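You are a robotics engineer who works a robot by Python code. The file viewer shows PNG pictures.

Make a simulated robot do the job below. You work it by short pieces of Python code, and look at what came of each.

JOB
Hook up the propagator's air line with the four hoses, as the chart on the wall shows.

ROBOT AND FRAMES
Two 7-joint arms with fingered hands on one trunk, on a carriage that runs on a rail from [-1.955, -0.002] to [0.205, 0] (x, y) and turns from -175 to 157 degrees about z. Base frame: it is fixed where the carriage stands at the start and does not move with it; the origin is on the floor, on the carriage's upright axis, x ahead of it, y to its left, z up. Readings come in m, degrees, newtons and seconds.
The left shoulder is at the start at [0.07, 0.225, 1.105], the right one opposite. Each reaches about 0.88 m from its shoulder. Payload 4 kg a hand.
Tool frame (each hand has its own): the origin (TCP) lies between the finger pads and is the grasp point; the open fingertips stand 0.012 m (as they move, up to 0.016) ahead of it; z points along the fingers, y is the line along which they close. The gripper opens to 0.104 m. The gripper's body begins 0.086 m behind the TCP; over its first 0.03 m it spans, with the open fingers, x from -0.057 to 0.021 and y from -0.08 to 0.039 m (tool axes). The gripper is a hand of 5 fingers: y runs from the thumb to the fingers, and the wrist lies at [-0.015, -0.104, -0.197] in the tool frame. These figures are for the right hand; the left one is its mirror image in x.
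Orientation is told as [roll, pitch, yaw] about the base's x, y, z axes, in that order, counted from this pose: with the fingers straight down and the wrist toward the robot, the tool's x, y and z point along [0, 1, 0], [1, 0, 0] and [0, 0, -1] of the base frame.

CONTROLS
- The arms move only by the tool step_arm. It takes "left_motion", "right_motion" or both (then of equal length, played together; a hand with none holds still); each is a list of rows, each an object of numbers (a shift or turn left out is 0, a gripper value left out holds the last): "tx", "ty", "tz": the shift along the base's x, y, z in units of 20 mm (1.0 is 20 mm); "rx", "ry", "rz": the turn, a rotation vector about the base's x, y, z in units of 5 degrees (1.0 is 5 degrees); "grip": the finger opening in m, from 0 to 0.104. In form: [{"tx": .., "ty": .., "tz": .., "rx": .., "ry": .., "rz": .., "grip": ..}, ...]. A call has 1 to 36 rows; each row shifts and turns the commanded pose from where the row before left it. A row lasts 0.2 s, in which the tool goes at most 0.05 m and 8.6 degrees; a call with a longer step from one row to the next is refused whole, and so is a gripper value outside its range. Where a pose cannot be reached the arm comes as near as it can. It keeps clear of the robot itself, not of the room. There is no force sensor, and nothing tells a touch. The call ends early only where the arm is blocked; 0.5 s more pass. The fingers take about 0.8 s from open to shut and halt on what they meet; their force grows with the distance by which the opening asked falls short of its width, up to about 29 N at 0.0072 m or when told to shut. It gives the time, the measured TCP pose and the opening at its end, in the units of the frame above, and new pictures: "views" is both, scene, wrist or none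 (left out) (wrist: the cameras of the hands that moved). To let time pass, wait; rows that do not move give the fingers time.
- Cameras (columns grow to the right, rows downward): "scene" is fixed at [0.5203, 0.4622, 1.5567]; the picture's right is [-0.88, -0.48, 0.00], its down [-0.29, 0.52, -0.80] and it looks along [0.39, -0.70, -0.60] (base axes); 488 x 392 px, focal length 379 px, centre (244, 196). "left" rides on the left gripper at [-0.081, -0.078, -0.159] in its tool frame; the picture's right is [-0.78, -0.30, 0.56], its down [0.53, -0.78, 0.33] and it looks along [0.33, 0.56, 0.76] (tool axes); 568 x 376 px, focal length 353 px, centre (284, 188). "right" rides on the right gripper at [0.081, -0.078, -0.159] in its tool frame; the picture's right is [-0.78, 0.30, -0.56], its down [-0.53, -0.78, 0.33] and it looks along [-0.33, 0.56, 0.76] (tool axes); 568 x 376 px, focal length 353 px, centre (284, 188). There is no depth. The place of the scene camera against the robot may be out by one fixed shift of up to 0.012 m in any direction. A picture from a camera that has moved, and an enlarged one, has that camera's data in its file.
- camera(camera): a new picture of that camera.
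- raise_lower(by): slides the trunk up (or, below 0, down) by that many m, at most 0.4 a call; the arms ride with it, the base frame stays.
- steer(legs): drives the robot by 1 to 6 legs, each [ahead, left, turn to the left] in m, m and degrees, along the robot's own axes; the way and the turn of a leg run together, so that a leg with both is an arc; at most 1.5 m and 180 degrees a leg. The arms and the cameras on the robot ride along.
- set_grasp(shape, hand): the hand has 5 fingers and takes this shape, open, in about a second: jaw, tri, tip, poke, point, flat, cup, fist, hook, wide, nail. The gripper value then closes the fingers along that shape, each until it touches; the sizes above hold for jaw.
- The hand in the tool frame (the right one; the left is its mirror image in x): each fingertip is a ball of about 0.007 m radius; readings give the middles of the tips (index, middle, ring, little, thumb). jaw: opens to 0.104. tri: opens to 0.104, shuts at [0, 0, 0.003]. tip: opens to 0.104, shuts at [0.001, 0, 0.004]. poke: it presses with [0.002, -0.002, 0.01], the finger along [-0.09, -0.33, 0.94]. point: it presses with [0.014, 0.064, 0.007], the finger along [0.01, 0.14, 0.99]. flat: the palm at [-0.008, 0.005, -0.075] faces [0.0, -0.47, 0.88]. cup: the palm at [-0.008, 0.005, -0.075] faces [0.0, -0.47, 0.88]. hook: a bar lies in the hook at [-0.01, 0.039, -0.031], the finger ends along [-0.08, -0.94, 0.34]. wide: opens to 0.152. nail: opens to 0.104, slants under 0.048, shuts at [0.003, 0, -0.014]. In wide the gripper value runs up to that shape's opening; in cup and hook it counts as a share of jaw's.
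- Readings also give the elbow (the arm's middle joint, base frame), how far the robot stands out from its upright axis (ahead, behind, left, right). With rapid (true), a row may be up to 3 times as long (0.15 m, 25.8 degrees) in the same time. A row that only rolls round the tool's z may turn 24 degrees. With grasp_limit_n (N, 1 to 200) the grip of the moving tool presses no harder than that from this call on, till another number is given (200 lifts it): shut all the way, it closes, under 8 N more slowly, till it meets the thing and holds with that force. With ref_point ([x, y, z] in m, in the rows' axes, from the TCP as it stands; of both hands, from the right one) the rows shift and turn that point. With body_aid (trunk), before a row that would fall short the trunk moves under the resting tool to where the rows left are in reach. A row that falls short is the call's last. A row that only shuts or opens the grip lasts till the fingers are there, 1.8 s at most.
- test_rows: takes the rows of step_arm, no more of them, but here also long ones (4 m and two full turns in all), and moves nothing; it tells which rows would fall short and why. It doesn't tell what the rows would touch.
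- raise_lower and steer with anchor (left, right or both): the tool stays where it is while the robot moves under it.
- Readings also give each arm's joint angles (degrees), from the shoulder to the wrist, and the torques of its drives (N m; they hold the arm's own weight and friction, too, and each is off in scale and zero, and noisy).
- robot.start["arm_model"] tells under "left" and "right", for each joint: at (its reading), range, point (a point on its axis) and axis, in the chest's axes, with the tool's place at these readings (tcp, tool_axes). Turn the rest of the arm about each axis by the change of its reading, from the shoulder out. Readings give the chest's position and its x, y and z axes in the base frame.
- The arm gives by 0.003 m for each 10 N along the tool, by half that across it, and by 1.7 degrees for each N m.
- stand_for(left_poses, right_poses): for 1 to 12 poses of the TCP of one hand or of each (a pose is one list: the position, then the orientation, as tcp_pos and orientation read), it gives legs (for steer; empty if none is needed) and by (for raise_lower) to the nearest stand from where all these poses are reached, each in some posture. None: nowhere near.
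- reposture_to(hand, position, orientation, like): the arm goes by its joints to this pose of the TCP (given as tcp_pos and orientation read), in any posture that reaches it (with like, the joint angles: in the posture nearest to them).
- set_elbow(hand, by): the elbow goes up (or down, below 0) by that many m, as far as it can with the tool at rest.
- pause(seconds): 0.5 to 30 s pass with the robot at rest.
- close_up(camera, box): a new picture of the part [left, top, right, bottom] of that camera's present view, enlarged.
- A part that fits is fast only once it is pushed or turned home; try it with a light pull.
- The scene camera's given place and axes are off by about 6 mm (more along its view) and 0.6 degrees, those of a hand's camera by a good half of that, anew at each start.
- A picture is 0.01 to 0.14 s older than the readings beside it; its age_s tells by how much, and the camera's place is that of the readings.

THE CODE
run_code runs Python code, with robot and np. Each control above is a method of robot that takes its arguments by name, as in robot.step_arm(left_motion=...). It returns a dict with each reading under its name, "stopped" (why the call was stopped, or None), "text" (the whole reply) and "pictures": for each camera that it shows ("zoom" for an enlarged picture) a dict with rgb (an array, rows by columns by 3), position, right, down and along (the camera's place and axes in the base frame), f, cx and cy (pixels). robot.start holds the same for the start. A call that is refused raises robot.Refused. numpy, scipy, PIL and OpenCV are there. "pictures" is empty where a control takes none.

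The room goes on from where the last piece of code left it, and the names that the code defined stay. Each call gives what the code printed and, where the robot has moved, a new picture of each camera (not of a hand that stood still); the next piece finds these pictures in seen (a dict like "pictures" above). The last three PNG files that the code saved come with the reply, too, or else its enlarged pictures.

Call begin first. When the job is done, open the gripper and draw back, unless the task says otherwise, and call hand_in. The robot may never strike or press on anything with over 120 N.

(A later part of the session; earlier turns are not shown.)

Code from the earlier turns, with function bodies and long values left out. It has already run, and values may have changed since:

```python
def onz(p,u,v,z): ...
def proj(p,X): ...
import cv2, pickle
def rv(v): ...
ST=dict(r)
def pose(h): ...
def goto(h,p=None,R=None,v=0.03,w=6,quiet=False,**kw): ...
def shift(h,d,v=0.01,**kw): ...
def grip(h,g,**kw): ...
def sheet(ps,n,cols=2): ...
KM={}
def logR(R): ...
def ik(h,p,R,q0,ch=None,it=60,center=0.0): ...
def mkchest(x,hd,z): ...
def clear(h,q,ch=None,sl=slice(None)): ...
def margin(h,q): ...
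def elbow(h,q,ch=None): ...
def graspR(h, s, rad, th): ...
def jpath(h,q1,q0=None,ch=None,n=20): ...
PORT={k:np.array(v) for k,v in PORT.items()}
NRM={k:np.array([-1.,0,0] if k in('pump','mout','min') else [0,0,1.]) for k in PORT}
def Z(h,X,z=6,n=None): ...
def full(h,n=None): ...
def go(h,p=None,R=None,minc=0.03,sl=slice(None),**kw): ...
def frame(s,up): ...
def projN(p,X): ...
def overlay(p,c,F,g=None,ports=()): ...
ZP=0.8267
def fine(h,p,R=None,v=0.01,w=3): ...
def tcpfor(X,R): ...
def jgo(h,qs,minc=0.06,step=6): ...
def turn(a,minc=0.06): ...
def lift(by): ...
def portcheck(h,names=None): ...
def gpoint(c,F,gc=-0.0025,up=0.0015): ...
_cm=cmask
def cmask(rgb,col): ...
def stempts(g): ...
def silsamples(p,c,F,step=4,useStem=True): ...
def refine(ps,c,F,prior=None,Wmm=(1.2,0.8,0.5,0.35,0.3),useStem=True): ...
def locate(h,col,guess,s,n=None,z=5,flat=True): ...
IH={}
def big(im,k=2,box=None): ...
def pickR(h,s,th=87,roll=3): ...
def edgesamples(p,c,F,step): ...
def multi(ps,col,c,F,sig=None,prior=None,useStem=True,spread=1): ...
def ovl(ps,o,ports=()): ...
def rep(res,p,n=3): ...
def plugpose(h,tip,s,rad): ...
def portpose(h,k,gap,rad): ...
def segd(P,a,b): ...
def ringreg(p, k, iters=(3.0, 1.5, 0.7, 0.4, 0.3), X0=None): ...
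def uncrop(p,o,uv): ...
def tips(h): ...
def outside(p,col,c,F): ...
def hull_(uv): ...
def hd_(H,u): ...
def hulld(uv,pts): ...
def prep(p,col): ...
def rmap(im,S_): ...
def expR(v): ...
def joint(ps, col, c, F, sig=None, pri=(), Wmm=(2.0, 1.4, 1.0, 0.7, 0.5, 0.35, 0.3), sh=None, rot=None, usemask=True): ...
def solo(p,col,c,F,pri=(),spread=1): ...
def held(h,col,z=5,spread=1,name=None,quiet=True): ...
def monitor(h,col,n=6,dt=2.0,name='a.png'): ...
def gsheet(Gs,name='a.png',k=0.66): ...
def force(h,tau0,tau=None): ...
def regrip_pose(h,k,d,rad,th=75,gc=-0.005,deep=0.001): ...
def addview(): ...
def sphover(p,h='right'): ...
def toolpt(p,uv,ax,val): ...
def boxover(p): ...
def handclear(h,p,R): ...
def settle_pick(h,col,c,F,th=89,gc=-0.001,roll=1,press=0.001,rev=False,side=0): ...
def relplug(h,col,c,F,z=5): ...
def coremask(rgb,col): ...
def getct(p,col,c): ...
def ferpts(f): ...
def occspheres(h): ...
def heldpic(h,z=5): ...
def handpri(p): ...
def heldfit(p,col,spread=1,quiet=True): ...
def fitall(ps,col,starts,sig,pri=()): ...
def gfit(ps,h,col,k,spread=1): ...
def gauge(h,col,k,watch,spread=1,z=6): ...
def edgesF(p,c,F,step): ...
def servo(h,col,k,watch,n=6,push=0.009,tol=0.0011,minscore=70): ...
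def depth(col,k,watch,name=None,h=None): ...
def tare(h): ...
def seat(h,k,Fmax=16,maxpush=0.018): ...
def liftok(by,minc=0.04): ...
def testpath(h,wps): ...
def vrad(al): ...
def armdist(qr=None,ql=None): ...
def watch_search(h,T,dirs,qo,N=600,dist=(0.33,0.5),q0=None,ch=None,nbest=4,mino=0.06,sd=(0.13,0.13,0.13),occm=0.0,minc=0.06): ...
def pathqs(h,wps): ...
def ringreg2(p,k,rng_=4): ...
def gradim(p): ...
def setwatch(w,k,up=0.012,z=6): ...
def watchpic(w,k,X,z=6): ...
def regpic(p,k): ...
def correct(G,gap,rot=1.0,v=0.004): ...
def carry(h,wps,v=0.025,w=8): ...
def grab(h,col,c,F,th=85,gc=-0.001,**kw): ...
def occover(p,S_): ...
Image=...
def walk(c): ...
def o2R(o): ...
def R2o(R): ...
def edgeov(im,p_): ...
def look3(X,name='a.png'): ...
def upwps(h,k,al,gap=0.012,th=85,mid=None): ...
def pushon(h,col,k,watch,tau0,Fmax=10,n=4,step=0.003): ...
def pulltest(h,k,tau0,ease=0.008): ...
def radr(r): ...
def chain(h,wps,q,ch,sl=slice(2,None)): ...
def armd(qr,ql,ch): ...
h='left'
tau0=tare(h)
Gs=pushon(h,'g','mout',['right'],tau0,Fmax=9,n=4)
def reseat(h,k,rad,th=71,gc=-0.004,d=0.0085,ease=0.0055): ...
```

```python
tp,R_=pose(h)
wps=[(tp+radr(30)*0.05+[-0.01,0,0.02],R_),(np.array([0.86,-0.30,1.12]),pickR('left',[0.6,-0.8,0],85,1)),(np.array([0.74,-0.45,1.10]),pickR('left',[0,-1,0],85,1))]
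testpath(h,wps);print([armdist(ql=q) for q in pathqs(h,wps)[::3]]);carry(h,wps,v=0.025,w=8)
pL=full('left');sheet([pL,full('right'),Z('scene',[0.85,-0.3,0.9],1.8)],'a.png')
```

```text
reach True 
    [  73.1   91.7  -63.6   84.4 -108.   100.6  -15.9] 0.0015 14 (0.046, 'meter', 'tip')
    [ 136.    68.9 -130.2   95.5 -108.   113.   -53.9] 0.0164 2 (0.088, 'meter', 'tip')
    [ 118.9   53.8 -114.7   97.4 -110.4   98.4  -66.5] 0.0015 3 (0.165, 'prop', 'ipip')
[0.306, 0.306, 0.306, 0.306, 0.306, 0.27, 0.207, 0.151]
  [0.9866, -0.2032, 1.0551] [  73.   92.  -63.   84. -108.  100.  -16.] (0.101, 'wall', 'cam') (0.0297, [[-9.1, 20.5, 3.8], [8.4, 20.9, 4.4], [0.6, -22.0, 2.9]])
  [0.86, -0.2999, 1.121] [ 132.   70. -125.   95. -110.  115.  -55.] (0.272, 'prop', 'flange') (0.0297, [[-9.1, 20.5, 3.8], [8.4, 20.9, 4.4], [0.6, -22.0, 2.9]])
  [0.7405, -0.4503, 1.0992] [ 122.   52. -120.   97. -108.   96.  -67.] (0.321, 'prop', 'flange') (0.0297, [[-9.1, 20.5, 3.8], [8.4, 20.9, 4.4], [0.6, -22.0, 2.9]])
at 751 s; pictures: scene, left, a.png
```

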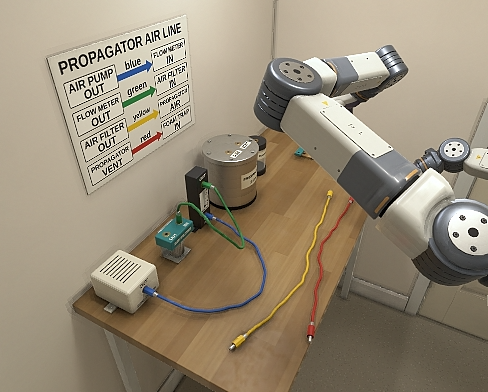

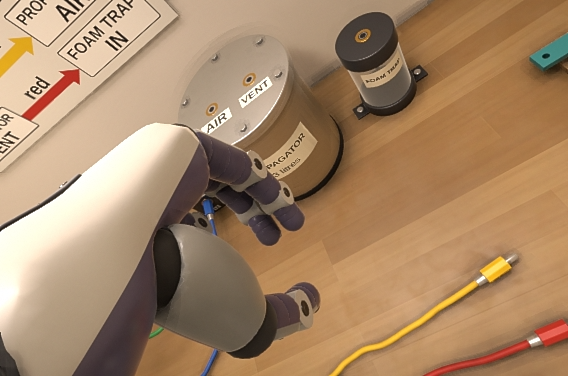

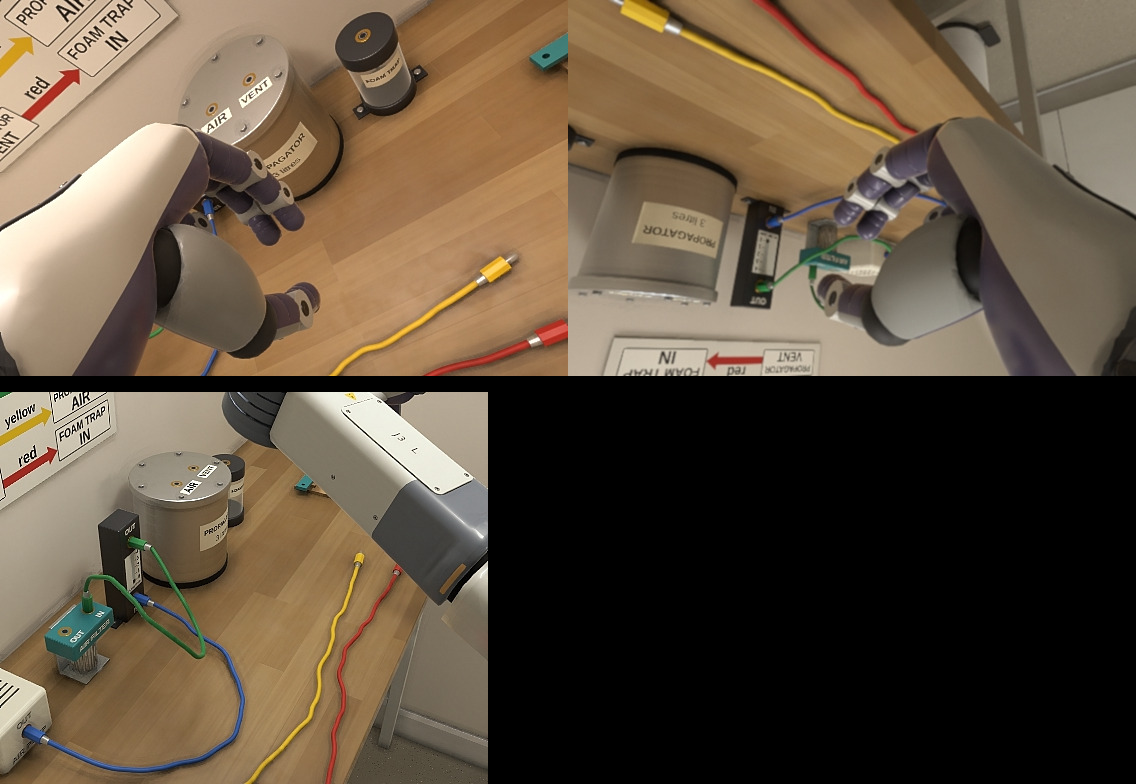

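```python
y0=onz(pL,497,269,ZP);r0=onz(pL,553,333,ZP)
y_=locate('left','y',y0,[0.2,-1,0]);
pz=Z('left',y0,6);pr=Z('left',r0,6)
m3=lambda m:np.repeat(m[...,None]*255,3,2)
sheet([y_[2],m3(cmask(pz['rgb'],'y')),m3(coremask(pz['rgb'],'y')),pr,m3(cmask(pr['rgb'],'r')),m3(coremask(pr['rgb'],'r'))],'a.png',3)
```

```text
left y c [ 0.7407 -0.5547  0.8267] s [ 0.1695 -0.9855  0.0001] roll 1.8 (1.0, 0.0) rel tcp [   0.7 -104.5 -271.6]
at 751 s; pictures: a.png
```

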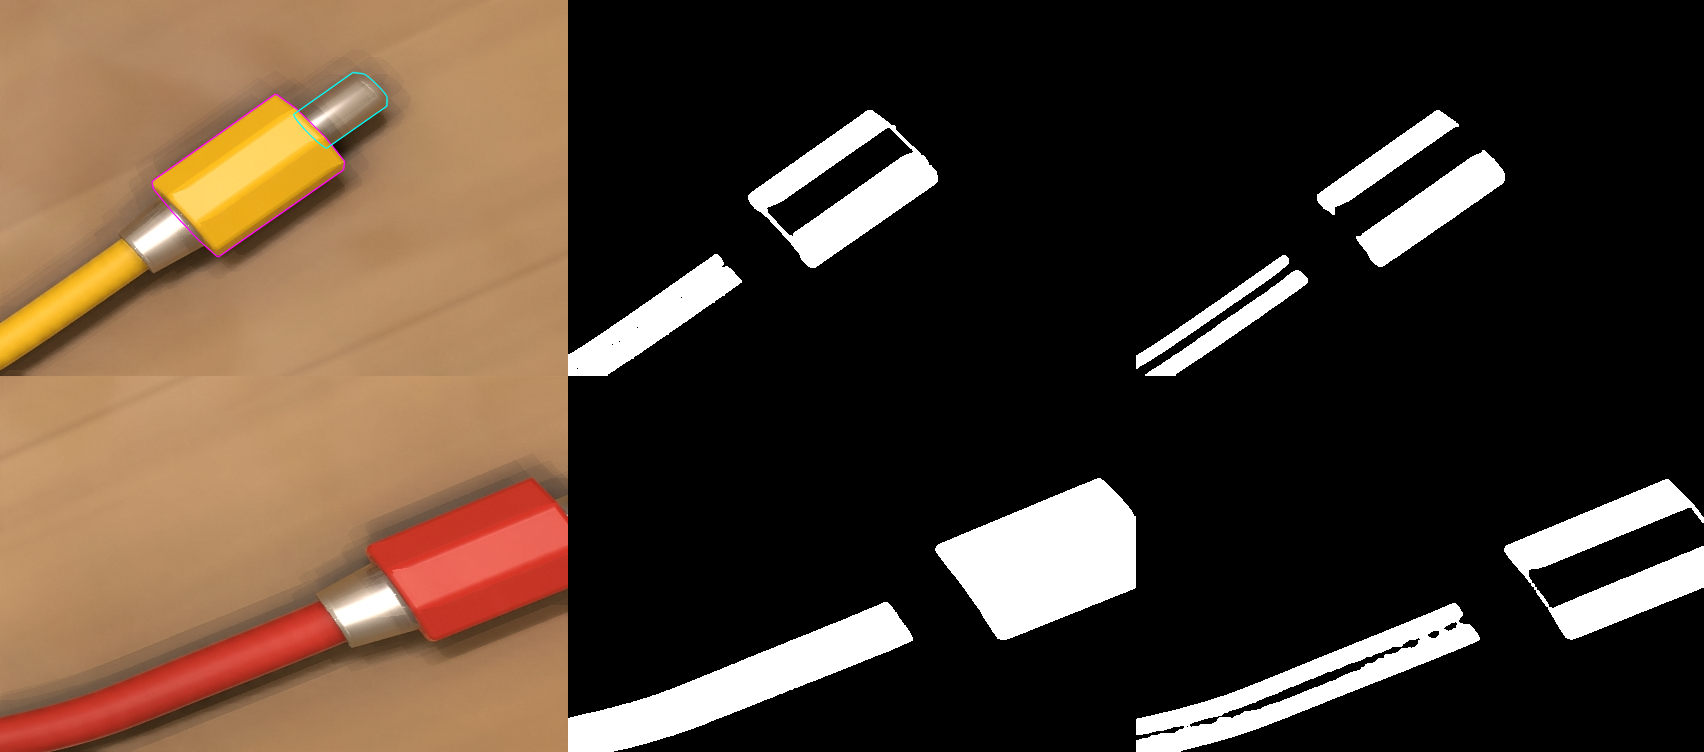

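```python
_cm_old=_cm
def _cm(rgb,col):
    if col!='y':return _cm_old(rgb,col)
    a=cv2.GaussianBlur(np.asarray(rgb).astype(np.float32)/255,(0,0),0.6);hsv=cv2.cvtColor(a,cv2.COLOR_RGB2HSV);H,Sa,Vv=hsv[...,0],hsv[...,1],hsv[...,2]
    m=((H>33)&(H<62)&(Sa>0.72)&(Vv>0.2))|((H>38)&(H<62)&(Sa>0.48)&(Vv>0.72))
    return cv2.morphologyEx(m.astype(np.uint8),cv2.MORPH_OPEN,np.ones((3,3),np.uint8))
def ringpix(p,r=0.0108):
    X0,n=p['face'];e1=np.array([0,1.,0]);e2=np.cross(n,e1);t=np.linspace(0,2*np.pi,40);m=np.zeros(np.asarray(p['rgb']).shape[:2],np.uint8)
    cv2.fillPoly(m,[np.round(projN(p,X0+r*(np.cos(t)[:,None]*e1+np.sin(t)[:,None]*e2))).astype(np.int32)],1);return cv2.dilate(m,np.ones((15,15),np.uint8))
def getct(p,col,c):
    if 'ct' not in p:
        m=coremask(p['rgb'],col)
        if col=='y' and 'face' in p:m=m*(1-ringpix(p))
        cs,_=cv2.findContours(m.astype(np.uint8),cv2.RETR_EXTERNAL,cv2.CHAIN_APPROX_NONE);sc=p['f']/((c-p['position'])@p['along'])/1000
        cs=[x[:,0,:] for x in cs if cv2.contourArea(x)>6*sc*sc];ct=np.concatenate(cs)[::2]+0.5 if cs else np.zeros((0,2))
        ct=ct[np.linalg.norm(ct-proj(p,c),axis=1)<20*sc];p['ct']=ct if len(ct) else None
    return p['ct']
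def upw(h,p1,R1,k,al,gap=0.016,th=85):
    Rb=graspR(h,-NRM[k],vrad(al),th);pb=PORT[k]+NRM[k]*(gap+0.027);a=logR(Rb@R1.T);u=pb-p1
    return [(p1+u*[0.08,0.08,0]+[0,0,0.07],expR(a*0.2)@R1),(p1+u*[0.45,0.45,0.95],expR(a*0.65)@R1),(pb+vrad(al)*0.05+[0,0,0.01],Rb),(pb,Rb)]
cy,Fy=y_[0],y_[1];Rp=pickR('left',Fy[:,0],85,1);pp=tcpfor(gpoint(cy,Fy,-0.001,0.0),Rp)
for hd in(-55,-65):
  for al in(-15,10):
    print(hd,al);ch=mkchest(0.2,hd,1.206);qs=chain('left',[(pp,Rp)]+upw('left',pp,Rp,'air',al),[76,36,-95,50,-125,78,-66],ch)
    print('   elbow',elbow('left',qs[-1],ch),handclear('left',PORT['air']+[0,0,0.02],graspR('left',[0,0,-1],vrad(al),85)))
```

```text
-55 -15
  start [  76.   -7. -105.   18. -122.   72.  -75.] 0.0544 16
    [  73.6  -21.  -110.7    4.  -127.6   65.9 -107.4] 0.1174 2 (0.028, 'table', 'tip')
    [  72.2  -21.  -116.7    4.  -145.3   46.1 -151.3] 0.2653 2 (0.033, 'table', 'tip')
    [  67.2   15.9 -121.1    4.  -140.4  -63.1 -170. ] 0.3894 2 (-0.038, 'table', 'ipip')
    [  68.5   15.5 -120.7    4.  -143.   -53.9 -170. ] 0.348 2 (0.017, 'prop', 'wrist')
   elbow [ 0.6604 -0.1358  1.0747] [(2, 'prop', 'idip'), (65, 'meter', 'tmp'), (107, 'table', 'cam')]
-55 10
  start [  76.   -7. -105.   18. -122.   72.  -75.] 0.0544 16
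    [  78.8  -14.3 -112.6    6.9 -123.9   75.1  -98.7] 0.1183 2 (0.036, 'table', 'tip')
    [  99.1   11.3 -128.4   59.5 -140.1   80.1 -120.3] 0.0 15 (0.093, 'table', 'tip')
    [ 109.3   29.9 -145.    82.  -162.    64.6 -132.6] 0.0307 2 (0.033, 'prop', 'ipip')
    [ 106.3   31.3 -145.    73.6 -162.    57.1 -130.8] 0.0471 2 (0.019, 'prop', 'ipip')
   elbow [ 0.727  -0.0694  1.2735] [(2, 'prop', 'idip'), (81, 'meter', 'tip'), (107, 'table', 'cam')]
-65 -15
  start [  78.   14. -105.   42. -124.   78.  -64.] 0.0 37
    [  87.2   16.4 -115.7   54.7 -129.2   84.4  -76.4] 0.0 31 (0.029, 'table', 'tip')
    [ 106.4   36.6 -134.6   88.3 -159.9   77.6 -109.4] 0.0 4 (0.088, 'table', 'tip')
    [  73.5   78.3  -89.3  104.2 -162.    40.3 -160.9] 0.183 2 (0.039, 'prop', 'mpip')
    [  38.6   68.7  -42.8   90.1 -162.    28.6 -170. ] 0.1856 2 (-0.01, 'prop', 'tip')
   elbow [0.7568 0.076  1.1087] [(2, 'prop', 'idip'), (65, 'meter', 'tmp'), (107, 'table', 'cam')]
-65 10
  start [  78.   14. -105.   42. -124.   78.  -64.] 0.0 37
    [  86.    13.7 -113.1   46.9 -125.4   86.   -80.8] 0.0 29 (0.035, 'table', 'tip')
    [ 103.1   27.6 -130.7   73.5 -142.6   85.7 -116. ] 0.0 16 (0.093, 'table', 'tip')
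    [ 113.7   47.6 -145.    91.9 -162.    69.4 -135.9] 0.0557 2 (0.028, 'prop', 'ipip')
    [ 111.2   49.2 -145.    84.1 -162.    61.8 -134. ] 0.072 2 (0.012, 'prop', 'ipip')
   elbow [ 0.7534 -0.0632  1.2742] [(2, 'prop', 'idip'), (81, 'meter', 'tip'), (107, 'table', 'cam')]
at 751 s; pictures: none, as the robot has not moved
```

```python
for hd in(-64,-72):
  for al in(-20,0,15):
    print(hd,al);ch=mkchest(0.2,hd,1.206);qs=chain('left',[(pp,Rp)]+upw('left',pp,Rp,'air',al),[66,30,-80,55,40,-70,90],ch)
    print('   elbow',elbow('left',qs[-1],ch))
print(KM['left']['rg'])
```

```text
-64 -20
  start [ 69.  12. -78.  39.  33. -84. 109.] 0.0 31
    [ 74.4  17.7 -87.   54.5  25.4 -91.7  93.3] 0.0 23 (0.029, 'table', 'tip')
    [ 83.2  45.8 -98.5  89.6   1.3 -78.5  51.1] 0.0 23 (0.087, 'table', 'tip')
    [ 76.4  78.5 -94.8  97.1 -29.9 -29.3  32.8] 0.0 41 (0.038, 'prop', 'ipip')
    [ 72.4  73.4 -90.   84.1 -38.1 -22.1  41.2] 0.0 53 (0.025, 'prop', 'ipip')
   elbow [0.7692 0.0764 1.1708]
-64 0
  start [ 69.  12. -78.  39.  33. -84. 109.] 0.0 31
    [ 75.   14.8 -85.8  48.3  28.1 -92.5  91.3] 0.0 23 (0.03, 'table', 'tip')
    [ 85.8  37.1 -99.6  79.1  11.4 -88.9  49.6] 0.0 21 (0.09, 'table', 'tip')
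    [  82.3   66.4 -100.6   95.7  -11.4  -57.6   21. ] 0.0 29 (0.036, 'prop', 'ipip')
    [ 78.7  65.5 -96.9  85.5 -13.9 -48.6  22.9] 0.0 48 (0.025, 'prop', 'ipip')
   elbow [0.7717 0.0279 1.1724]
-64 15
  start [ 69.  12. -78.  39.  33. -84. 109.] 0.0 31
    [ 75.6  12.6 -84.9  43.2  30.1 -92.7  89.9] 0.0 22 (0.035, 'table', 'tip')
    [ 86.7  30.4 -99.7  68.4  18.  -94.3  48.5] 0.0 19 (0.093, 'table', 'tip')
    [  85.4   54.9 -104.1   86.8   -2.7  -73.9   20.6] 0.0 23 (0.035, 'prop', 'ipip')
    [  81.6   56.7 -100.1   79.8   -5.3  -65.5   20.7] 0.0 45 (0.025, 'prop', 'ipip')
   elbow [ 0.7665 -0.0246  1.1728]
-72 -20
  start [ 67.  27. -78.  55.  35. -89. 114.] 0.0 26
    [ 73.6  31.9 -87.1  66.5  27.3 -95.8  97.4] 0.0 19 (0.029, 'table', 'tip')
    [ 82.2  58.8 -97.9  96.9   0.5 -80.8  52. ] 0.0 19 (0.087, 'table', 'tip')
    [ 72.1  91.2 -93.5 101.4 -34.7 -30.3  39.4] 0.0 39 (0.038, 'prop', 'ipip')
    [ 69.8  86.1 -91.   88.8 -43.5 -24.3  49.5] 0.0 49 (0.025, 'prop', 'ipip')
   elbow [0.7694 0.069  1.1907]
-72 0
  start [ 67.  27. -78.  55.  35. -89. 114.] 0.0 26
    [ 74.3  29.7 -86.2  61.6  30.5 -96.9  95.9] 0.0 18 (0.03, 'table', 'tip')
    [  86.3   50.3 -100.6   87.6   11.4  -91.8   51.2] 0.0 17 (0.09, 'table', 'tip')
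    [ 79.8  79.5 -99.3 101.2 -12.8 -58.2  22.4] 0.0 26 (0.036, 'prop', 'ipip')
    [ 76.2  78.5 -96.1  91.1 -15.2 -49.5  25.5] 0.0 48 (0.025, 'prop', 'ipip')
   elbow [0.7747 0.0245 1.1831]
-72 15
  start [ 67.  27. -78.  55.  35. -89. 114.] 0.0 26
    [ 74.7  28.1 -85.4  57.8  32.7 -97.6  94.9] 0.0 17 (0.035, 'table', 'tip')
    [  88.2   43.9 -101.9   78.1   19.1  -97.6   51.2] 0.0 15 (0.093, 'table', 'tip')
    [  84.8   68.2 -104.    93.5   -3.9  -75.4   21.2] 0.0 20 (0.035, 'prop', 'ipip')
    [  80.5   70.  -100.1   86.4   -6.   -67.    22.1] 0.0 44 (0.025, 'prop', 'ipip')
   elbow [ 0.774  -0.0263  1.1802]
[[ -66.  170.]
 [ -23.  147.]
 [-147.  147.]
 [   2.  144.]
 [-164.  164.]
 [-115.  115.]
 [-172.  172.]]
at 751 s; pictures: none, as the robot has not moved
```

```python
ALa=-15
def findwatch(wh,k,dirs,qs,ch,q0,dist=(0.45,0.75),N=2500,sd=(0.08,0.08,0.03),dmin=0.045,nb=6,up=0.008):
    W_=watch_search(wh,PORT[k]+NRM[k]*up,dirs,qs[-1],N=N,dist=dist,nbest=0,sd=sd,minc=0.05,ch=ch,q0=q0);rs=[]
    for w in W_:
        d_=min((armd(w[1],q,ch) if wh=='right' else armd(q,w[1],ch)) for q in qs)
        if d_>dmin:rs.append((w[0],d_,w))
    for s_,d_,w in rs[:nb]:print(round(s_,2),d_,np.round(w[1]),w[2],np.round(R2o(w[3])),np.round(w[4],2),round(w[5],2),w[7])
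    return rs
for hd in(-66,-73.7):
    ch=mkchest(0.2,hd,1.206);qs=chain('left',[(pp,Rp)]+upw('left',pp,Rp,'air',ALa),[66,30,-80,55,40,-70,90],ch)
    rs=findwatch('right','air',[[-0.82,-0.57,0.12],[-0.9,-0.4,0.12]],qs,ch,ST['right_joint angles'])
```

```text
start [ 69.  16. -78.  44.  34. -86. 110.] 0.0 29
    [ 74.4  20.7 -86.8  56.4  26.7 -93.2  93.9] 0.0 22 (0.029, 'table', 'tip')
    [ 83.9  46.9 -98.9  89.4   3.8 -82.2  50.8] 0.0 21 (0.088, 'table', 'tip')
    [ 78.3  79.2 -97.3  99.2 -23.8 -36.9  28.4] 0.0 37 (0.037, 'prop', 'ipip')
    [ 74.6  75.2 -93.4  86.8 -29.3 -29.3  34.5] 0.0 51 (0.025, 'prop', 'ipip')
{'ik': 1720}
1.71 0.046 [ 72.  13. -60.  57. -27.  67. -22.] [ 0.5633 -0.543   1.1877] [-114.   20.   85.] [-0.89 -0.43  0.12] 0.64 (0.239, 'wall2', 'wrist')
1.8 0.048 [ 64.  24. -76.  78. -68.  43. -74.] [ 0.5345 -0.497   0.9702] [110.  74. -40.] [-0.92 -0.39  0.07] 0.65 (0.136, 'table', 'ipip')
1.81 0.046 [ 77.  12. -70.  40. -49.  75. -66.] [ 0.531  -0.6069  1.0603] [-125.   74.   79.] [-0.84 -0.54  0.12] 0.71 (0.146, 'wall2', 'cam')
1.81 0.059 [ 76.  28. -71.  74. -41.  64. -15.] [ 0.4959 -0.5315  1.1127] [-94.  39.  94.] [-0.91 -0.39  0.11] 0.72 (0.246, 'wall2', 'cam')
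1.83 0.063 [ 73.  32. -80.  84. -71.  39. -46.] [ 0.5006 -0.5643  1.0271] [135.  83. -33.] [-0.91 -0.4   0.13] 0.73 (0.205, 'table', 'mpip')
1.84 0.082 [ 68.  33. -71.  83. -56.  58. -63.] [ 0.4657 -0.5052  1.0461] [-171.   81.   39.] [-0.91 -0.39  0.13] 0.72 (0.236, 'table', 'ipip')
  start [ 66.  31. -77.  57.  36. -90. 115.] 0.0 25
    [ 73.5  34.3 -86.8  67.5  28.5 -96.7  97.8] 0.0 18 (0.029, 'table', 'tip')
    [ 82.8  59.5 -98.1  96.4   3.  -84.3  51.6] 0.0 18 (0.088, 'table', 'tip')
    [ 73.8  91.6 -95.3 103.2 -27.2 -37.3  33.2] 0.0 35 (0.037, 'prop', 'ipip')
    [ 71.2  87.4 -92.9  91.1 -33.2 -30.5  40.7] 0.0 47 (0.025, 'prop', 'ipip')
{'ik': 2000, 'clear': 1}
1.66 0.051 [ 74.  15. -72.  71. -45.  64. -33.] [ 0.5031 -0.4916  1.0973] [-106.   53.   92.] [-0.92 -0.38  0.11] 0.69 (0.263, 'table', 'ipip')
1.67 0.052 [ 65.  13. -58.  69. -39.  50. -47.] [ 0.5167 -0.5539  1.1732] [-140.   41.   53.] [-0.9  -0.41  0.12] 0.7 (0.243, 'wall2', 'cam')
1.71 0.054 [ 70.  11. -62.  61. -35.  62. -39.] [ 0.5185 -0.5447  1.1657] [-127.   39.   71.] [-0.9  -0.42  0.12] 0.69 (0.237, 'wall2', 'cam')
1.72 0.05 [ 66.  13. -61.  65. -40.  63. -64.] [ 0.4999 -0.52    1.1401] [-157.   54.   50.] [-0.9  -0.42  0.13] 0.7 (0.232, 'wall2', 'cam')
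1.74 0.063 [ 71.  17. -73.  68. -54.  61. -56.] [ 0.4895 -0.527   1.0408] [-128.   74.   74.] [-0.9  -0.42  0.09] 0.71 (0.219, 'table', 'ipip')
1.74 0.061 [ 76.   6. -64.  57. -30.  59. -10.] [ 0.5576 -0.5413  1.1992] [-106.   16.   81.] [-0.91 -0.38  0.15] 0.66 (0.265, 'wall2', 'wrist')
at 751 s; pictures: none, as the robot has not moved
```

```python
chA=mkchest(0.2,-64,1.206);chB=mkchest(0.2,-44,1.206)
def rotabout(p,R,a): Rz=rv([0,0,a]);o=np.array([0.2,0,0]);return Rz@(np.array(p)-o)+o,Rz@R
Rb=graspR('left',[0,0,-1],vrad(ALa),85);pb=PORT['air']+[0,0,0.043]
pm,Rm=rotabout(pb+vrad(ALa)*0.06+[0,0,0.012],Rb,-20);a_=logR(Rm@Rp.T);print(pm)
wA=[(pp+[0,0.005,0.07],expR(a_*0.2)@Rp),(pp+(pm-pp)*[0.5,0.5,0.8],expR(a_*0.65)@Rp),(pm,Rm)]
qsA=chain('left',[(pp,Rp)]+wA,[66,30,-80,55,40,-70,90],chA)
qsB=chain('left',[rotabout(pm,Rm,20),(pb,Rb)],qsA[-1],chB)
rs=findwatch('right','air',[[-0.7,-0.7,0.13]],qsA+qsB,chB,ST['right_joint angles'],dist=(0.4,0.65),dmin=0.05,nb=0)
rs=[r for r in rs if clear('right',r[2][1],chA)[0]>0.05]
for s_,d_,w in rs[:8]:print(round(s_,2),d_,np.round(w[1]),w[2],np.round(R2o(w[3])),np.round(w[4],2),round(w[5],2),w[7],clear('right',w[1],chA))
```

```text
[ 0.7867 -0.5997  1.0548]
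  start [ 69.  12. -78.  39.  33. -84. 109.] 0.0 31
    [ 74.   17.  -88.1  57.8  23.2 -92.4  95.9] 0.0 23 (0.029, 'table', 'tip')
    [ 80.2  29.6 -99.4  79.9  -4.6 -76.   55.2] 0.0 23 (0.083, 'table', 'tip')
    [  83.2   43.8 -100.    83.3  -19.4  -33.7   24.7] 0.0 43 (0.129, 'table', 'cam')
  start [ 79.  44. -94.  83. -18. -33.  19.] 0.0 53
    [ 75.6  38.3 -87.9  65.7 -25.2 -20.8  23.2] 0.0 56 (0.025, 'prop', 'ipip')
{'ik': 2262}
1.53 0.055 [ 75.  15. -63.  34. -41.  76. -61.] [ 0.725  -0.5077  1.101 ] [-131.   58.   86.] [-0.76 -0.63  0.15] 0.48 (0.145, 'misc', 'cam') (0.113, 'wall2', 'cam')
1.59 0.096 [ 77.  14. -61.  24. -40.  80. -62.] [ 0.7117 -0.5605  1.1008] [-128.   54.   83.] [-0.75 -0.66  0.12] 0.53 (0.136, 'misc', 'cam') (0.083, 'wall2', 'cam')
1.62 0.105 [ 78.  12. -64.  18. -47.  76. -74.] [ 0.7146 -0.5851  1.0568] [-135.   70.   74.] [-0.73 -0.67  0.12] 0.55 (0.136, 'misc', 'imcp') (0.064, 'wall2', 'cam')
1.63 0.082 [ 79.  14. -67.  24. -42.  86. -63.] [ 0.6981 -0.5336  1.0881] [-120.   60.   98.] [-0.75 -0.65  0.15] 0.52 (0.147, 'misc', 'cam') (0.09, 'wall2', 'cam')
1.66 0.084 [ 69.  21. -57.  49. -42.  58. -60.] [ 0.7257 -0.5394  1.1293] [-145.   54.   61.] [-0.78 -0.61  0.16] 0.52 (0.16, 'misc', 'cam') (0.117, 'wall2', 'cam')
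1.66 0.107 [ 77.  20. -63.  42. -42.  62. -37.] [ 0.7348 -0.5682  1.1348] [-114.   45.   82.] [-0.77 -0.61  0.16] 0.53 (0.165, 'misc', 'cam') (0.112, 'wall2', 'cam')
1.68 0.154 [ 78.  23. -68.  31. -49.  76. -66.] [ 0.665  -0.6164  1.0561] [-117.   73.   91.] [-0.74 -0.66  0.14] 0.61 (0.128, 'wall2', 'cam') (0.054, 'wall2', 'cam')
1.68 0.081 [ 78.  10. -61.  25. -31.  80. -36.] [ 0.7385 -0.5218  1.1342] [-111.   30.   96.] [-0.79 -0.6   0.11] 0.48 (0.128, 'misc', 'cam') (0.133, 'wall2', 'cam')
at 751 s; pictures: none, as the robot has not moved
```

```python
wW=rs[1][2];qW=wW[1];q0_=np.array(ST['right_joint angles'])
print(jpath('right',qW),[armdist(qr=q0_+(qW-q0_)*t) for t in np.linspace(0,1,7)])
print(clear('right',qW))
```

```text
((0.072, 'wall2', 'cam'), array([ 0.3636, -0.7414,  0.9844]), array([ 0.6323, -0.449 ,  1.0994])) [0.119, 0.152, 0.203, 0.251, 0.29, 0.31, 0.31]
(0.072, 'wall2', 'cam')
at 751 s; pictures: none, as the robot has not moved
```

```python
turn(9.7)
jgo('right',[qW],minc=0.06)
phv=pp+[0,0,0.26];qA,e=ik('left',phv,Rp,qsA[0],center=0.1);print(np.round(qA),e,margin('left',qA))
q0_=np.array(ST['left_joint angles']);print(q0_,jpath('left',qA),[armdist(ql=q0_+(qA-q0_)*t) for t in np.linspace(0,1,7)])
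```

```text
sweep (0.115, 'table', 'ipip', 'right', np.float64(0.8818181818181817))
[0.1999, -0.0006, -64.0] [0.2004, -0.0, 1.2044]
right jgo [0.4883, -0.7013, 1.0996] [-128.4, 54.4, 63.1] [76.9, 14.0, -61.0, 24.3, -40.0, 79.7, -61.6]
[  93.   17.  -79.   51.   46. -105.  100.] 9.309503074677274e-17 9.773003542306952
[ 122.2   52.5 -119.5   96.7 -107.8   96.1  -66.5] ((0.147, 'prop', 'idip'), array([ 0.6198, -0.6787,  1.0902]), array([ 0.8099, -0.3516,  1.3642])) [0.31, 0.248, 0.179, 0.235, 0.216, 0.216, 0.221]
at 756 s; pictures: scene, right, left
```

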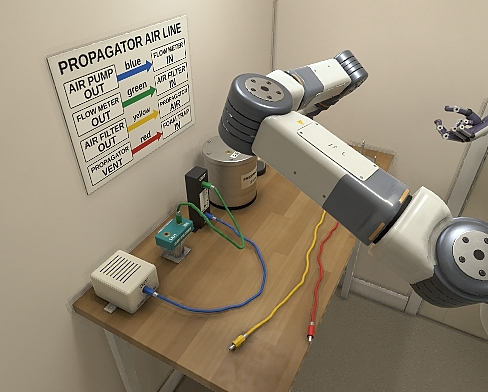

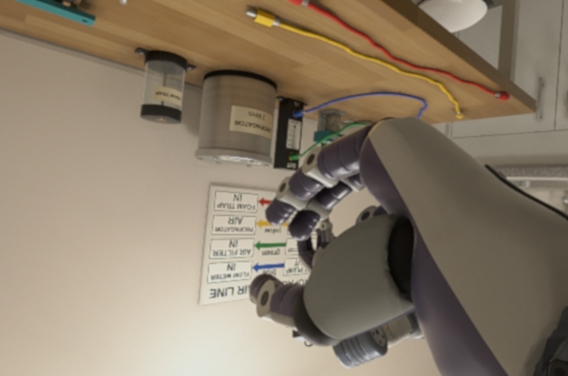

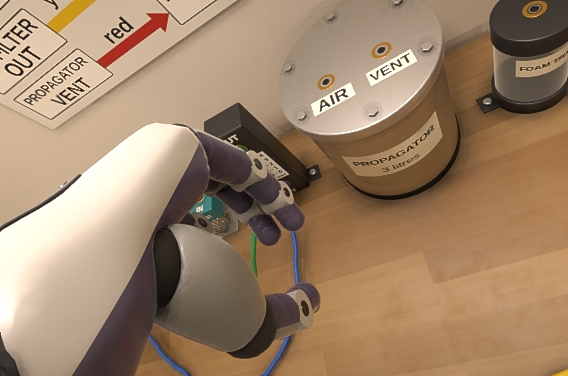

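```python
qA,e=ik('left',pp+[0,0.02,0.2],Rp,qsA[0],center=0.1);print(np.round(qA),jpath('left',qA))
jgo('left',[qA],minc=0.06);print(armdist())
```

```text
[  87.   23.  -80.   61.   45. -104.  106.] ((0.147, 'prop', 'idip'), array([ 0.612 , -0.6728,  1.0302]), array([ 0.8099, -0.3516,  1.3053]))
left jgo [0.7418, -0.5334, 1.0303] [-5.1, -1.2, 9.7] [89.9, 22.9, -85.3, 61.1, 49.8, -102.6, 107.8]
0.195
at 772 s; pictures: scene, left
```

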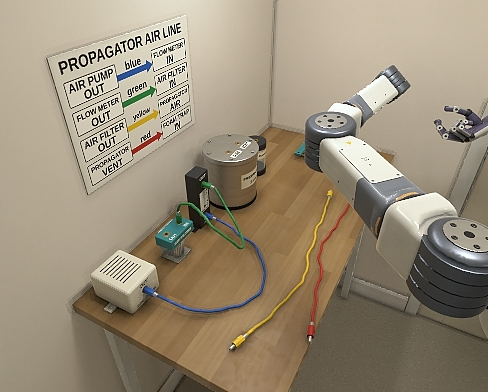

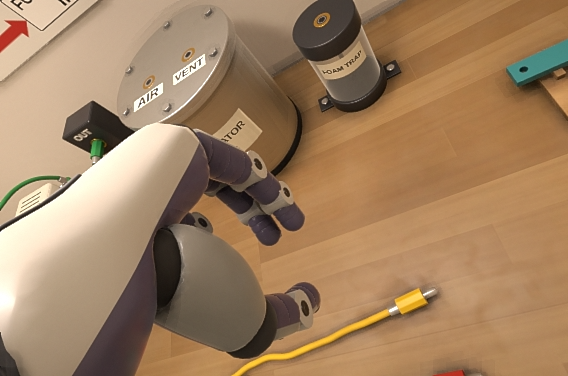

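```python
h='left'
go(h,pm,Rm,v=0.03,w=8);turn(20,minc=0.03)
r_=setwatch('right','air')
go(h,pb-[0,0,0.01],Rb,minc=0.008,v=0.015);print(armdist())
p1_=regpic(watchpic('right','air',PORT['air']+[0,0,0.012]),'air');p2_=Z('scene',PORT['air']+[0,0,0.012],6)
cT=pose(h)[0]+pose(h)[1]@[0,0,0.005];FT=frame([0,0,-1],vrad(ALa))
sheet([r_,overlay(p1_,cT,FT,ports=['air']),overlay(p2_,cT,FT,ports=['air']),overlay(Z(h,cT,3),cT,FT,ports=['air'])],'a.png')
```

```text
left at [ 0.7873 -0.5993  1.0548] [85.1, 0.2, -124.7] err mm [0.6 0.4 0. ] deg 0.37 q [96.6, 39.8, -121.7, 83.3, -21.6, -38.0, 42.2]
sweep (0.036, 'prop', 'idip', 'left', np.float64(20.0))
[0.1986, -0.0014, -43.7] [0.1994, -0.0013, 1.2052]
watch right air (array([ 0.21, -0.07]), 0.07, 1, 0) 0.32
left at [ 1.0143 -0.3779  1.0322] [85.0, -0.1, -105.0] err mm [-0.1  0.5 -0.6] deg 0.1 q [88.6, 35.3, -115.1, 64.5, -33.7, -26.9, 52.1]
0.253
at 779 s; pictures: scene, right, left, a.png
```

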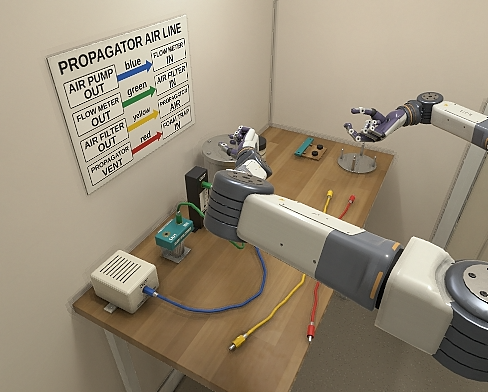

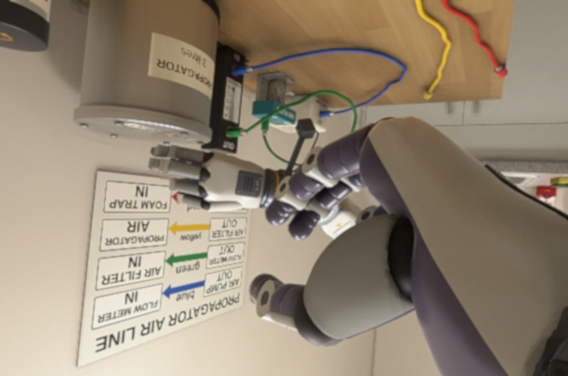

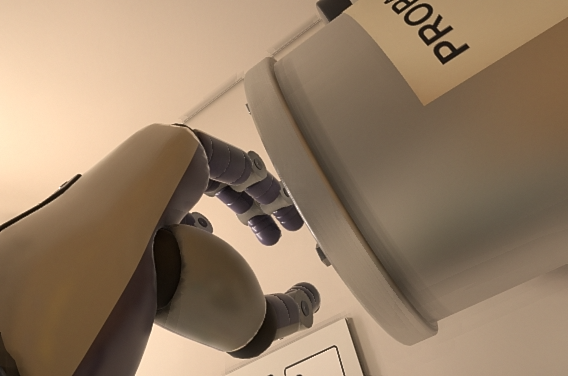

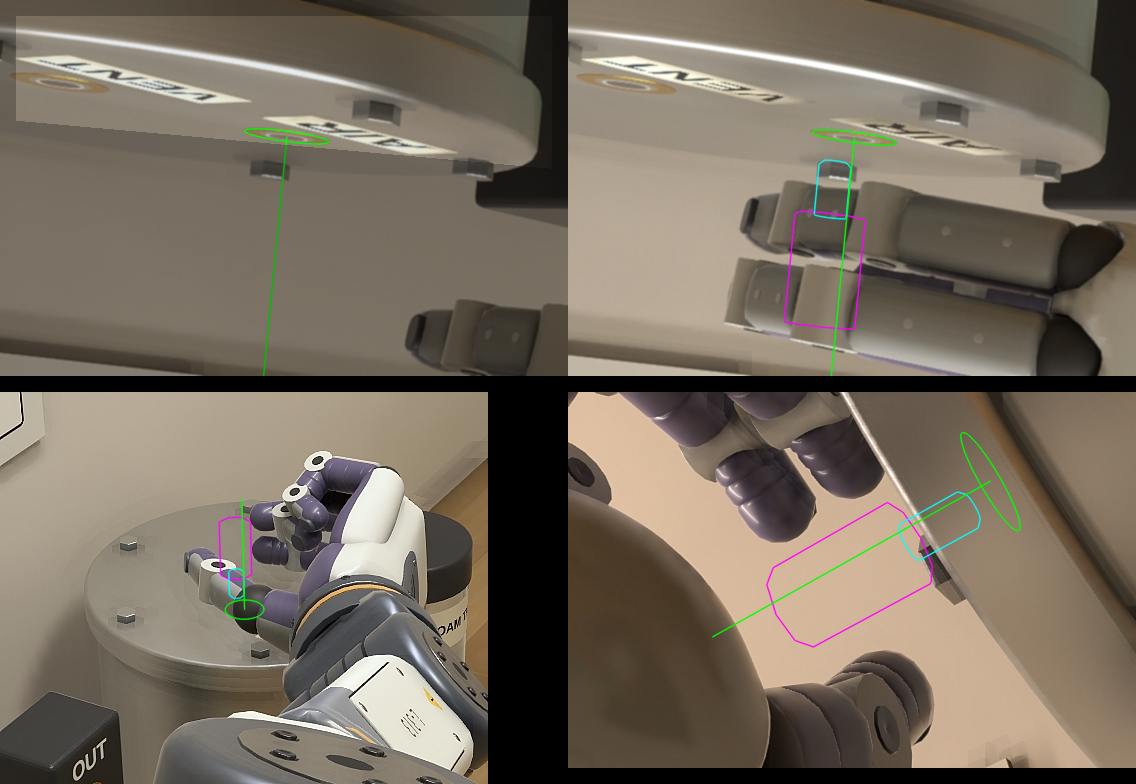

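```python
u_=proj(p1_,PORT['air']).astype(int)
Image.fromarray(np.r_[big(np.asarray(p1_['rgb']).astype(np.uint8),5,(u_[0]-100,u_[1]-35,u_[0]+100,u_[1]+45)),big(overlay(p1_,None,None,ports=['air']),5,(u_[0]-100,u_[1]-35,u_[0]+100,u_[1]+45))]).save('a.png')
```

```text
at 779 s; pictures: a.png
```

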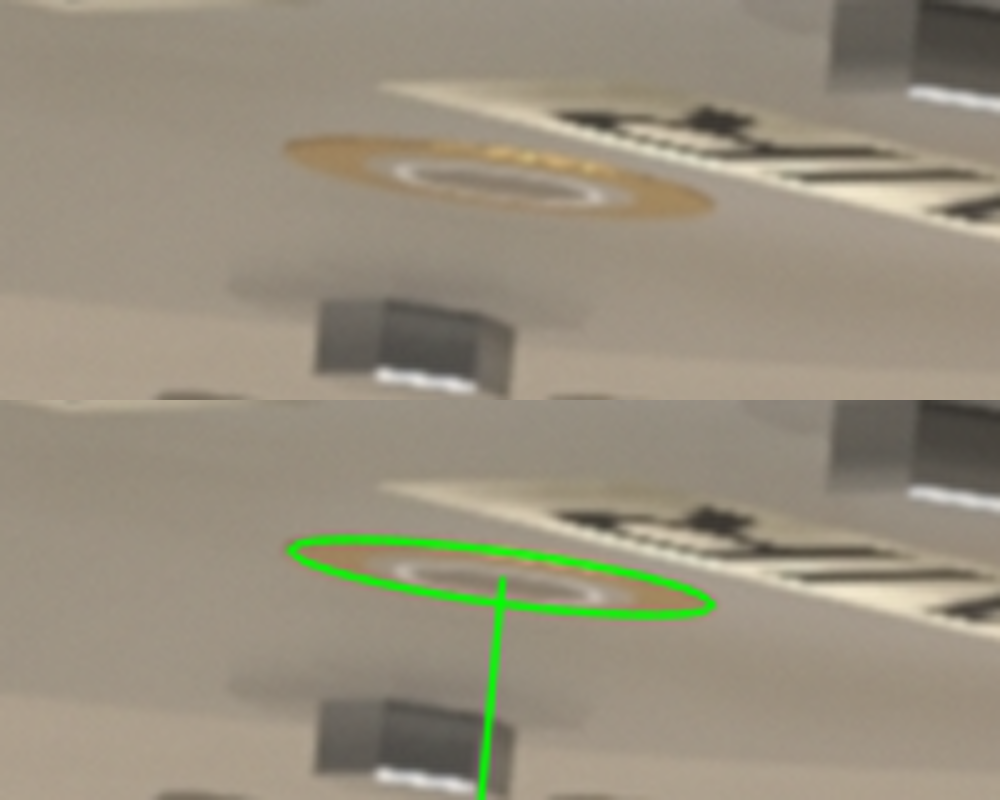

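```python
_edgesF2=edgesF
def edgesF(p,c,F,step):
    X,N,K,u,w0=_edgesF2(p,c,F,step)
    if len(X) and p['position'][2]<1.003 and c[2]>0.99 and np.hypot(c[0]-1.028,c[1]+0.406)<0.2:
        XW=X@F.T+c;d=p['position']-XW;t=np.clip((1.0012-XW[:,2])/np.minimum(d[:,2],-1e-6),0,1);Q=XW+d*t[:,None];ok=np.hypot(Q[:,0]-1.028,Q[:,1]+0.406)>0.087
        X,N,K,u,w0=X[ok],N[ok],K[ok],u[ok],w0[ok]
    return X,N,K,u,w0
go(h,*rotabout(pm,Rm,20),minc=0.005,v=0.015);turn(-20.3,minc=0.03)
go(h,pp+[0,0.01,0.12],Rp,v=0.03,w=8)
y_=locate(h,'y',cy,Fy[:,0],'a.png');cy,Fy=y_[0],y_[1]
Rp=pickR(h,Fy[:,0],84,1);pp=tcpfor(gpoint(cy,Fy,-0.001,0.0),Rp)
go(h,pp+[0,0,0.05],Rp,v=0.02)
print(testpath(h,[(pp,Rp)]+wA),armdist(),ST['robot x, y, heading'])
```

```text
left at [ 0.9557 -0.3636  1.0571] [85.0, 0.0, -105.0] err mm [-0.7 -0.8  2.3] deg 0.0 q [96.9, 39.4, -122.2, 83.1, -21.8, -37.8, 43.1]
sweep (0.039, 'prop', 'idip', 'left', np.float64(0.0))
[0.2011, -0.0, -64.6] [0.1989, -0.0002, 1.2071]
left at [ 0.7417 -0.5438  0.9501] [-4.9, -0.8, 9.7] err mm [ 1.2 -0.4 -0.1] deg 0.23 q [73.9, 19.5, -68.0, 56.9, 30.2, -100.9, 103.8]
left y c [ 0.7396 -0.5565  0.8267] s [ 0.1685 -0.9857 -0.0001] roll 1.3 (0.98, 0.0) rel tcp [  -1.2  -13.4 -122.6]
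left at [ 0.7379 -0.5525  0.8811] [-6.0, -1.1, 9.8] err mm [-1.4  2.7  0.9] deg 0.14 q [68.8, 15.8, -68.7, 49.7, 26.5, -92.7, 106.5]
reach True 
    [ 65.9  12.7 -69.7  42.2  25.  -86.  107.5] 0.0 25 (0.014, 'table', 'tip')
    [ 70.3  17.6 -80.6  58.6  16.9 -94.1  92.7] 0.0 21 (0.029, 'table', 'tip')
    [ 77.3  30.8 -94.9  80.6  -7.  -76.2  52.6] 0.0 21 (0.083, 'table', 'tip')
    [ 81.6  44.9 -97.6  84.  -18.9 -33.6  22.6] 0.0 43 (0.13, 'table', 'cam')
(True, 0.014) 0.144 [0.2011, -0.0, -64.6]
at 789 s; pictures: scene, right, left, a.png
```

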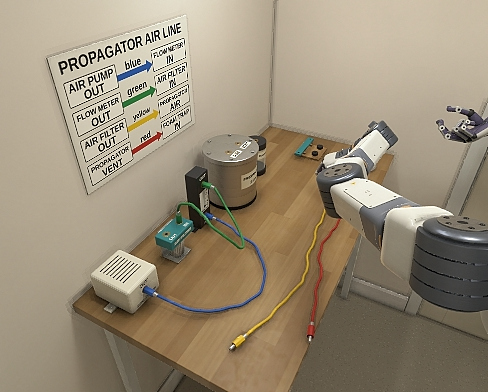

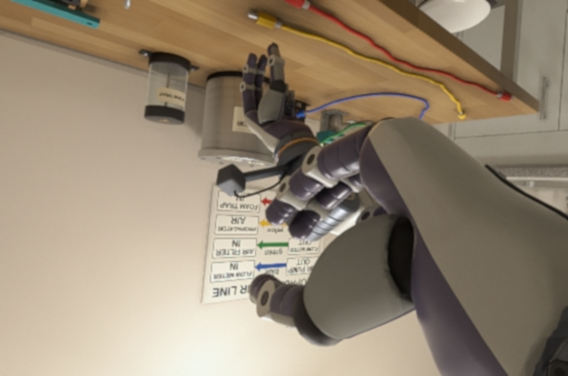

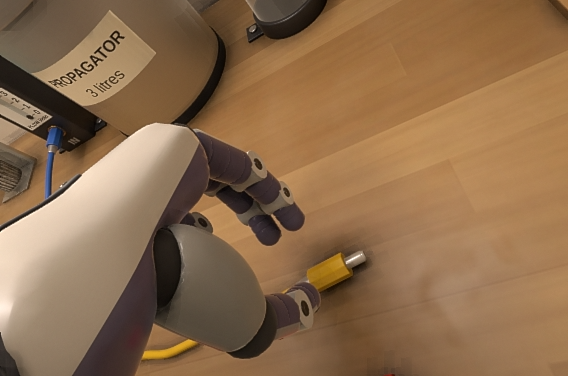

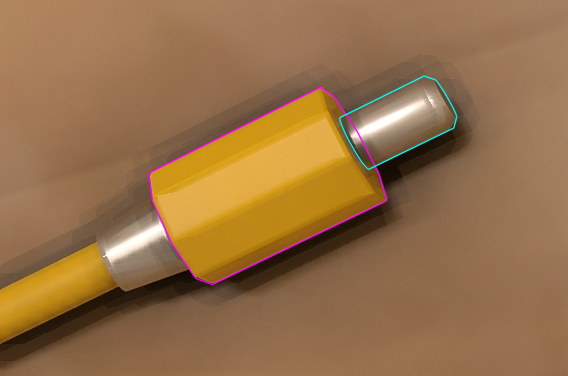

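```python
ps0,o0=grab(h,'y',cy,Fy,th=84)
assert o0[3][0]>60 and abs(IH[h][0][2]-0.005)<0.004
carry(h,wA,v=0.03,w=8);turn(20.8,minc=0.025)
r_=setwatch('right','air');ps1,o1=held(h,'y')
pt,Rt=portpose(h,'air',0.02,vrad(ALa));print(handclear(h,pt,Rt));assert handclear(h,pt,Rt)[0][0]>8
goto(h,pt,Rt,v=0.015,w=6)
G=gauge(h,'y','air',['right'])
sheet(ovl(ps0,o0)+ovl(ps1,o1)+ovl(G['ps'],G['o'],['air']),'a.png')
```

```text
opening 0.0304 [[-0.0091, 0.0205, 0.0038], [0.0091, 0.0227, 0.004], [0.0253, -0.0073, -0.0564], [0.0359, -0.0084, -0.0618], [0.0006, -0.022, 0.0029]]
left at [ 0.7394 -0.5562  0.848 ] [-6.0, -1.1, 9.8] err mm [ 0.1 -1.  -2.2] deg 0.14 q [67.1, 13.2, -68.9, 43.6, 25.1, -88.0, 106.6]
 plug [ 0.7402 -0.5552  0.8272] [ 0.174 -0.985 -0.013] [231.2] err [ 0.1 -2.5 17.6] deg [ 0.  -0.1 -0.3]
 plug [ 0.7404 -0.5554  0.8269] [ 0.168 -0.986  0.001] [207.7] err [0.1 0.9 4.7] deg [0. 0. 0.]
 plug [ 0.7395 -0.5556  0.827 ] [ 0.171 -0.985 -0.009] [225.1] err [0.1 0.  1.8] deg [0. 0. 0.]
opening 0.0087 [[-0.009, 0.0106, 0.0037], [0.0085, 0.0125, 0.0032], [0.026, -0.0061, -0.0609], [0.0359, -0.0071, -0.0668], [0.0001, -0.0129, 0.0039]]
  c [-0.6 -0.4  6.2] s [-0.992 -0.027  0.119] tip [-26.4  -1.2   9.3] [0. 0.] [152.3]
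  [0.7394, -0.5478, 0.9004] [ 70.  18. -81.  58.  17. -94.  93.] (0.148, 'misc', 'cam') (0.0083, [[-9.0, 10.6, 3.7], [8.5, 12.5, 3.2], [0.1, -12.9, 3.9]])
  [0.7638, -0.5767, 1.0106] [  85.   30. -107.   81.   -1.  -77.   59.] (0.147, 'table', 'cam') (0.0083, [[-9.0, 11.6, 3.5], [9.6, 11.0, 3.6], [0.1, -12.9, 3.9]])
  [0.7877, -0.5995, 1.0543] [  97.   40. -123.   84.  -23.  -38.   44.] (0.142, 'table', 'cam') (0.0098, [[-9.2, 11.0, 4.3], [10.2, 11.2, 3.0], [0.9, -12.9, 3.6]])
sweep (0.037, 'prop', 'idip', 'left', np.float64(18.90909090909091))
[0.202, -0.001, -43.8] [0.1991, -0.0, 1.2062]
watch right air (array([ 0.05, -0.18]), 0.07, 1, 0) 0.32
  c [-0.2 -0.7  6. ] s [-0.999 -0.032 -0.031] tip [-26.2  -1.5   5.2] [0. 0.] [124.8]
[(23, 'prop', 'iprox'), (75, 'meter', 'tmp'), (110, 'table', 'cam')]
left at [ 1.0077 -0.375   1.0461] [91.6, -1.9, -105.2] err mm [-0.7  2.4  0.3] deg 0.25 q [87.8, 35.2, -116.0, 66.0, -41.9, -34.2, 56.8]
  c [-0.8 -0.6  6.3] s [-0.999  0.003 -0.043] tip [-26.8  -0.5   5.2] [0. 0.] [127.6]
t 805.0 gap 19.0 lat [-0.36  0.62  0.  ] turn [ 2.  -1.1  0. ] shifts [-0.  -0.  -0.5  0.3] [22.2, 124.3] reg [([0.0, 0.0], 0.96)] in hand [-0.5 -0.3  6.9] [-1.    0.   -0.04] 0.5
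at 806 s; pictures: scene, right, left, a.png
```

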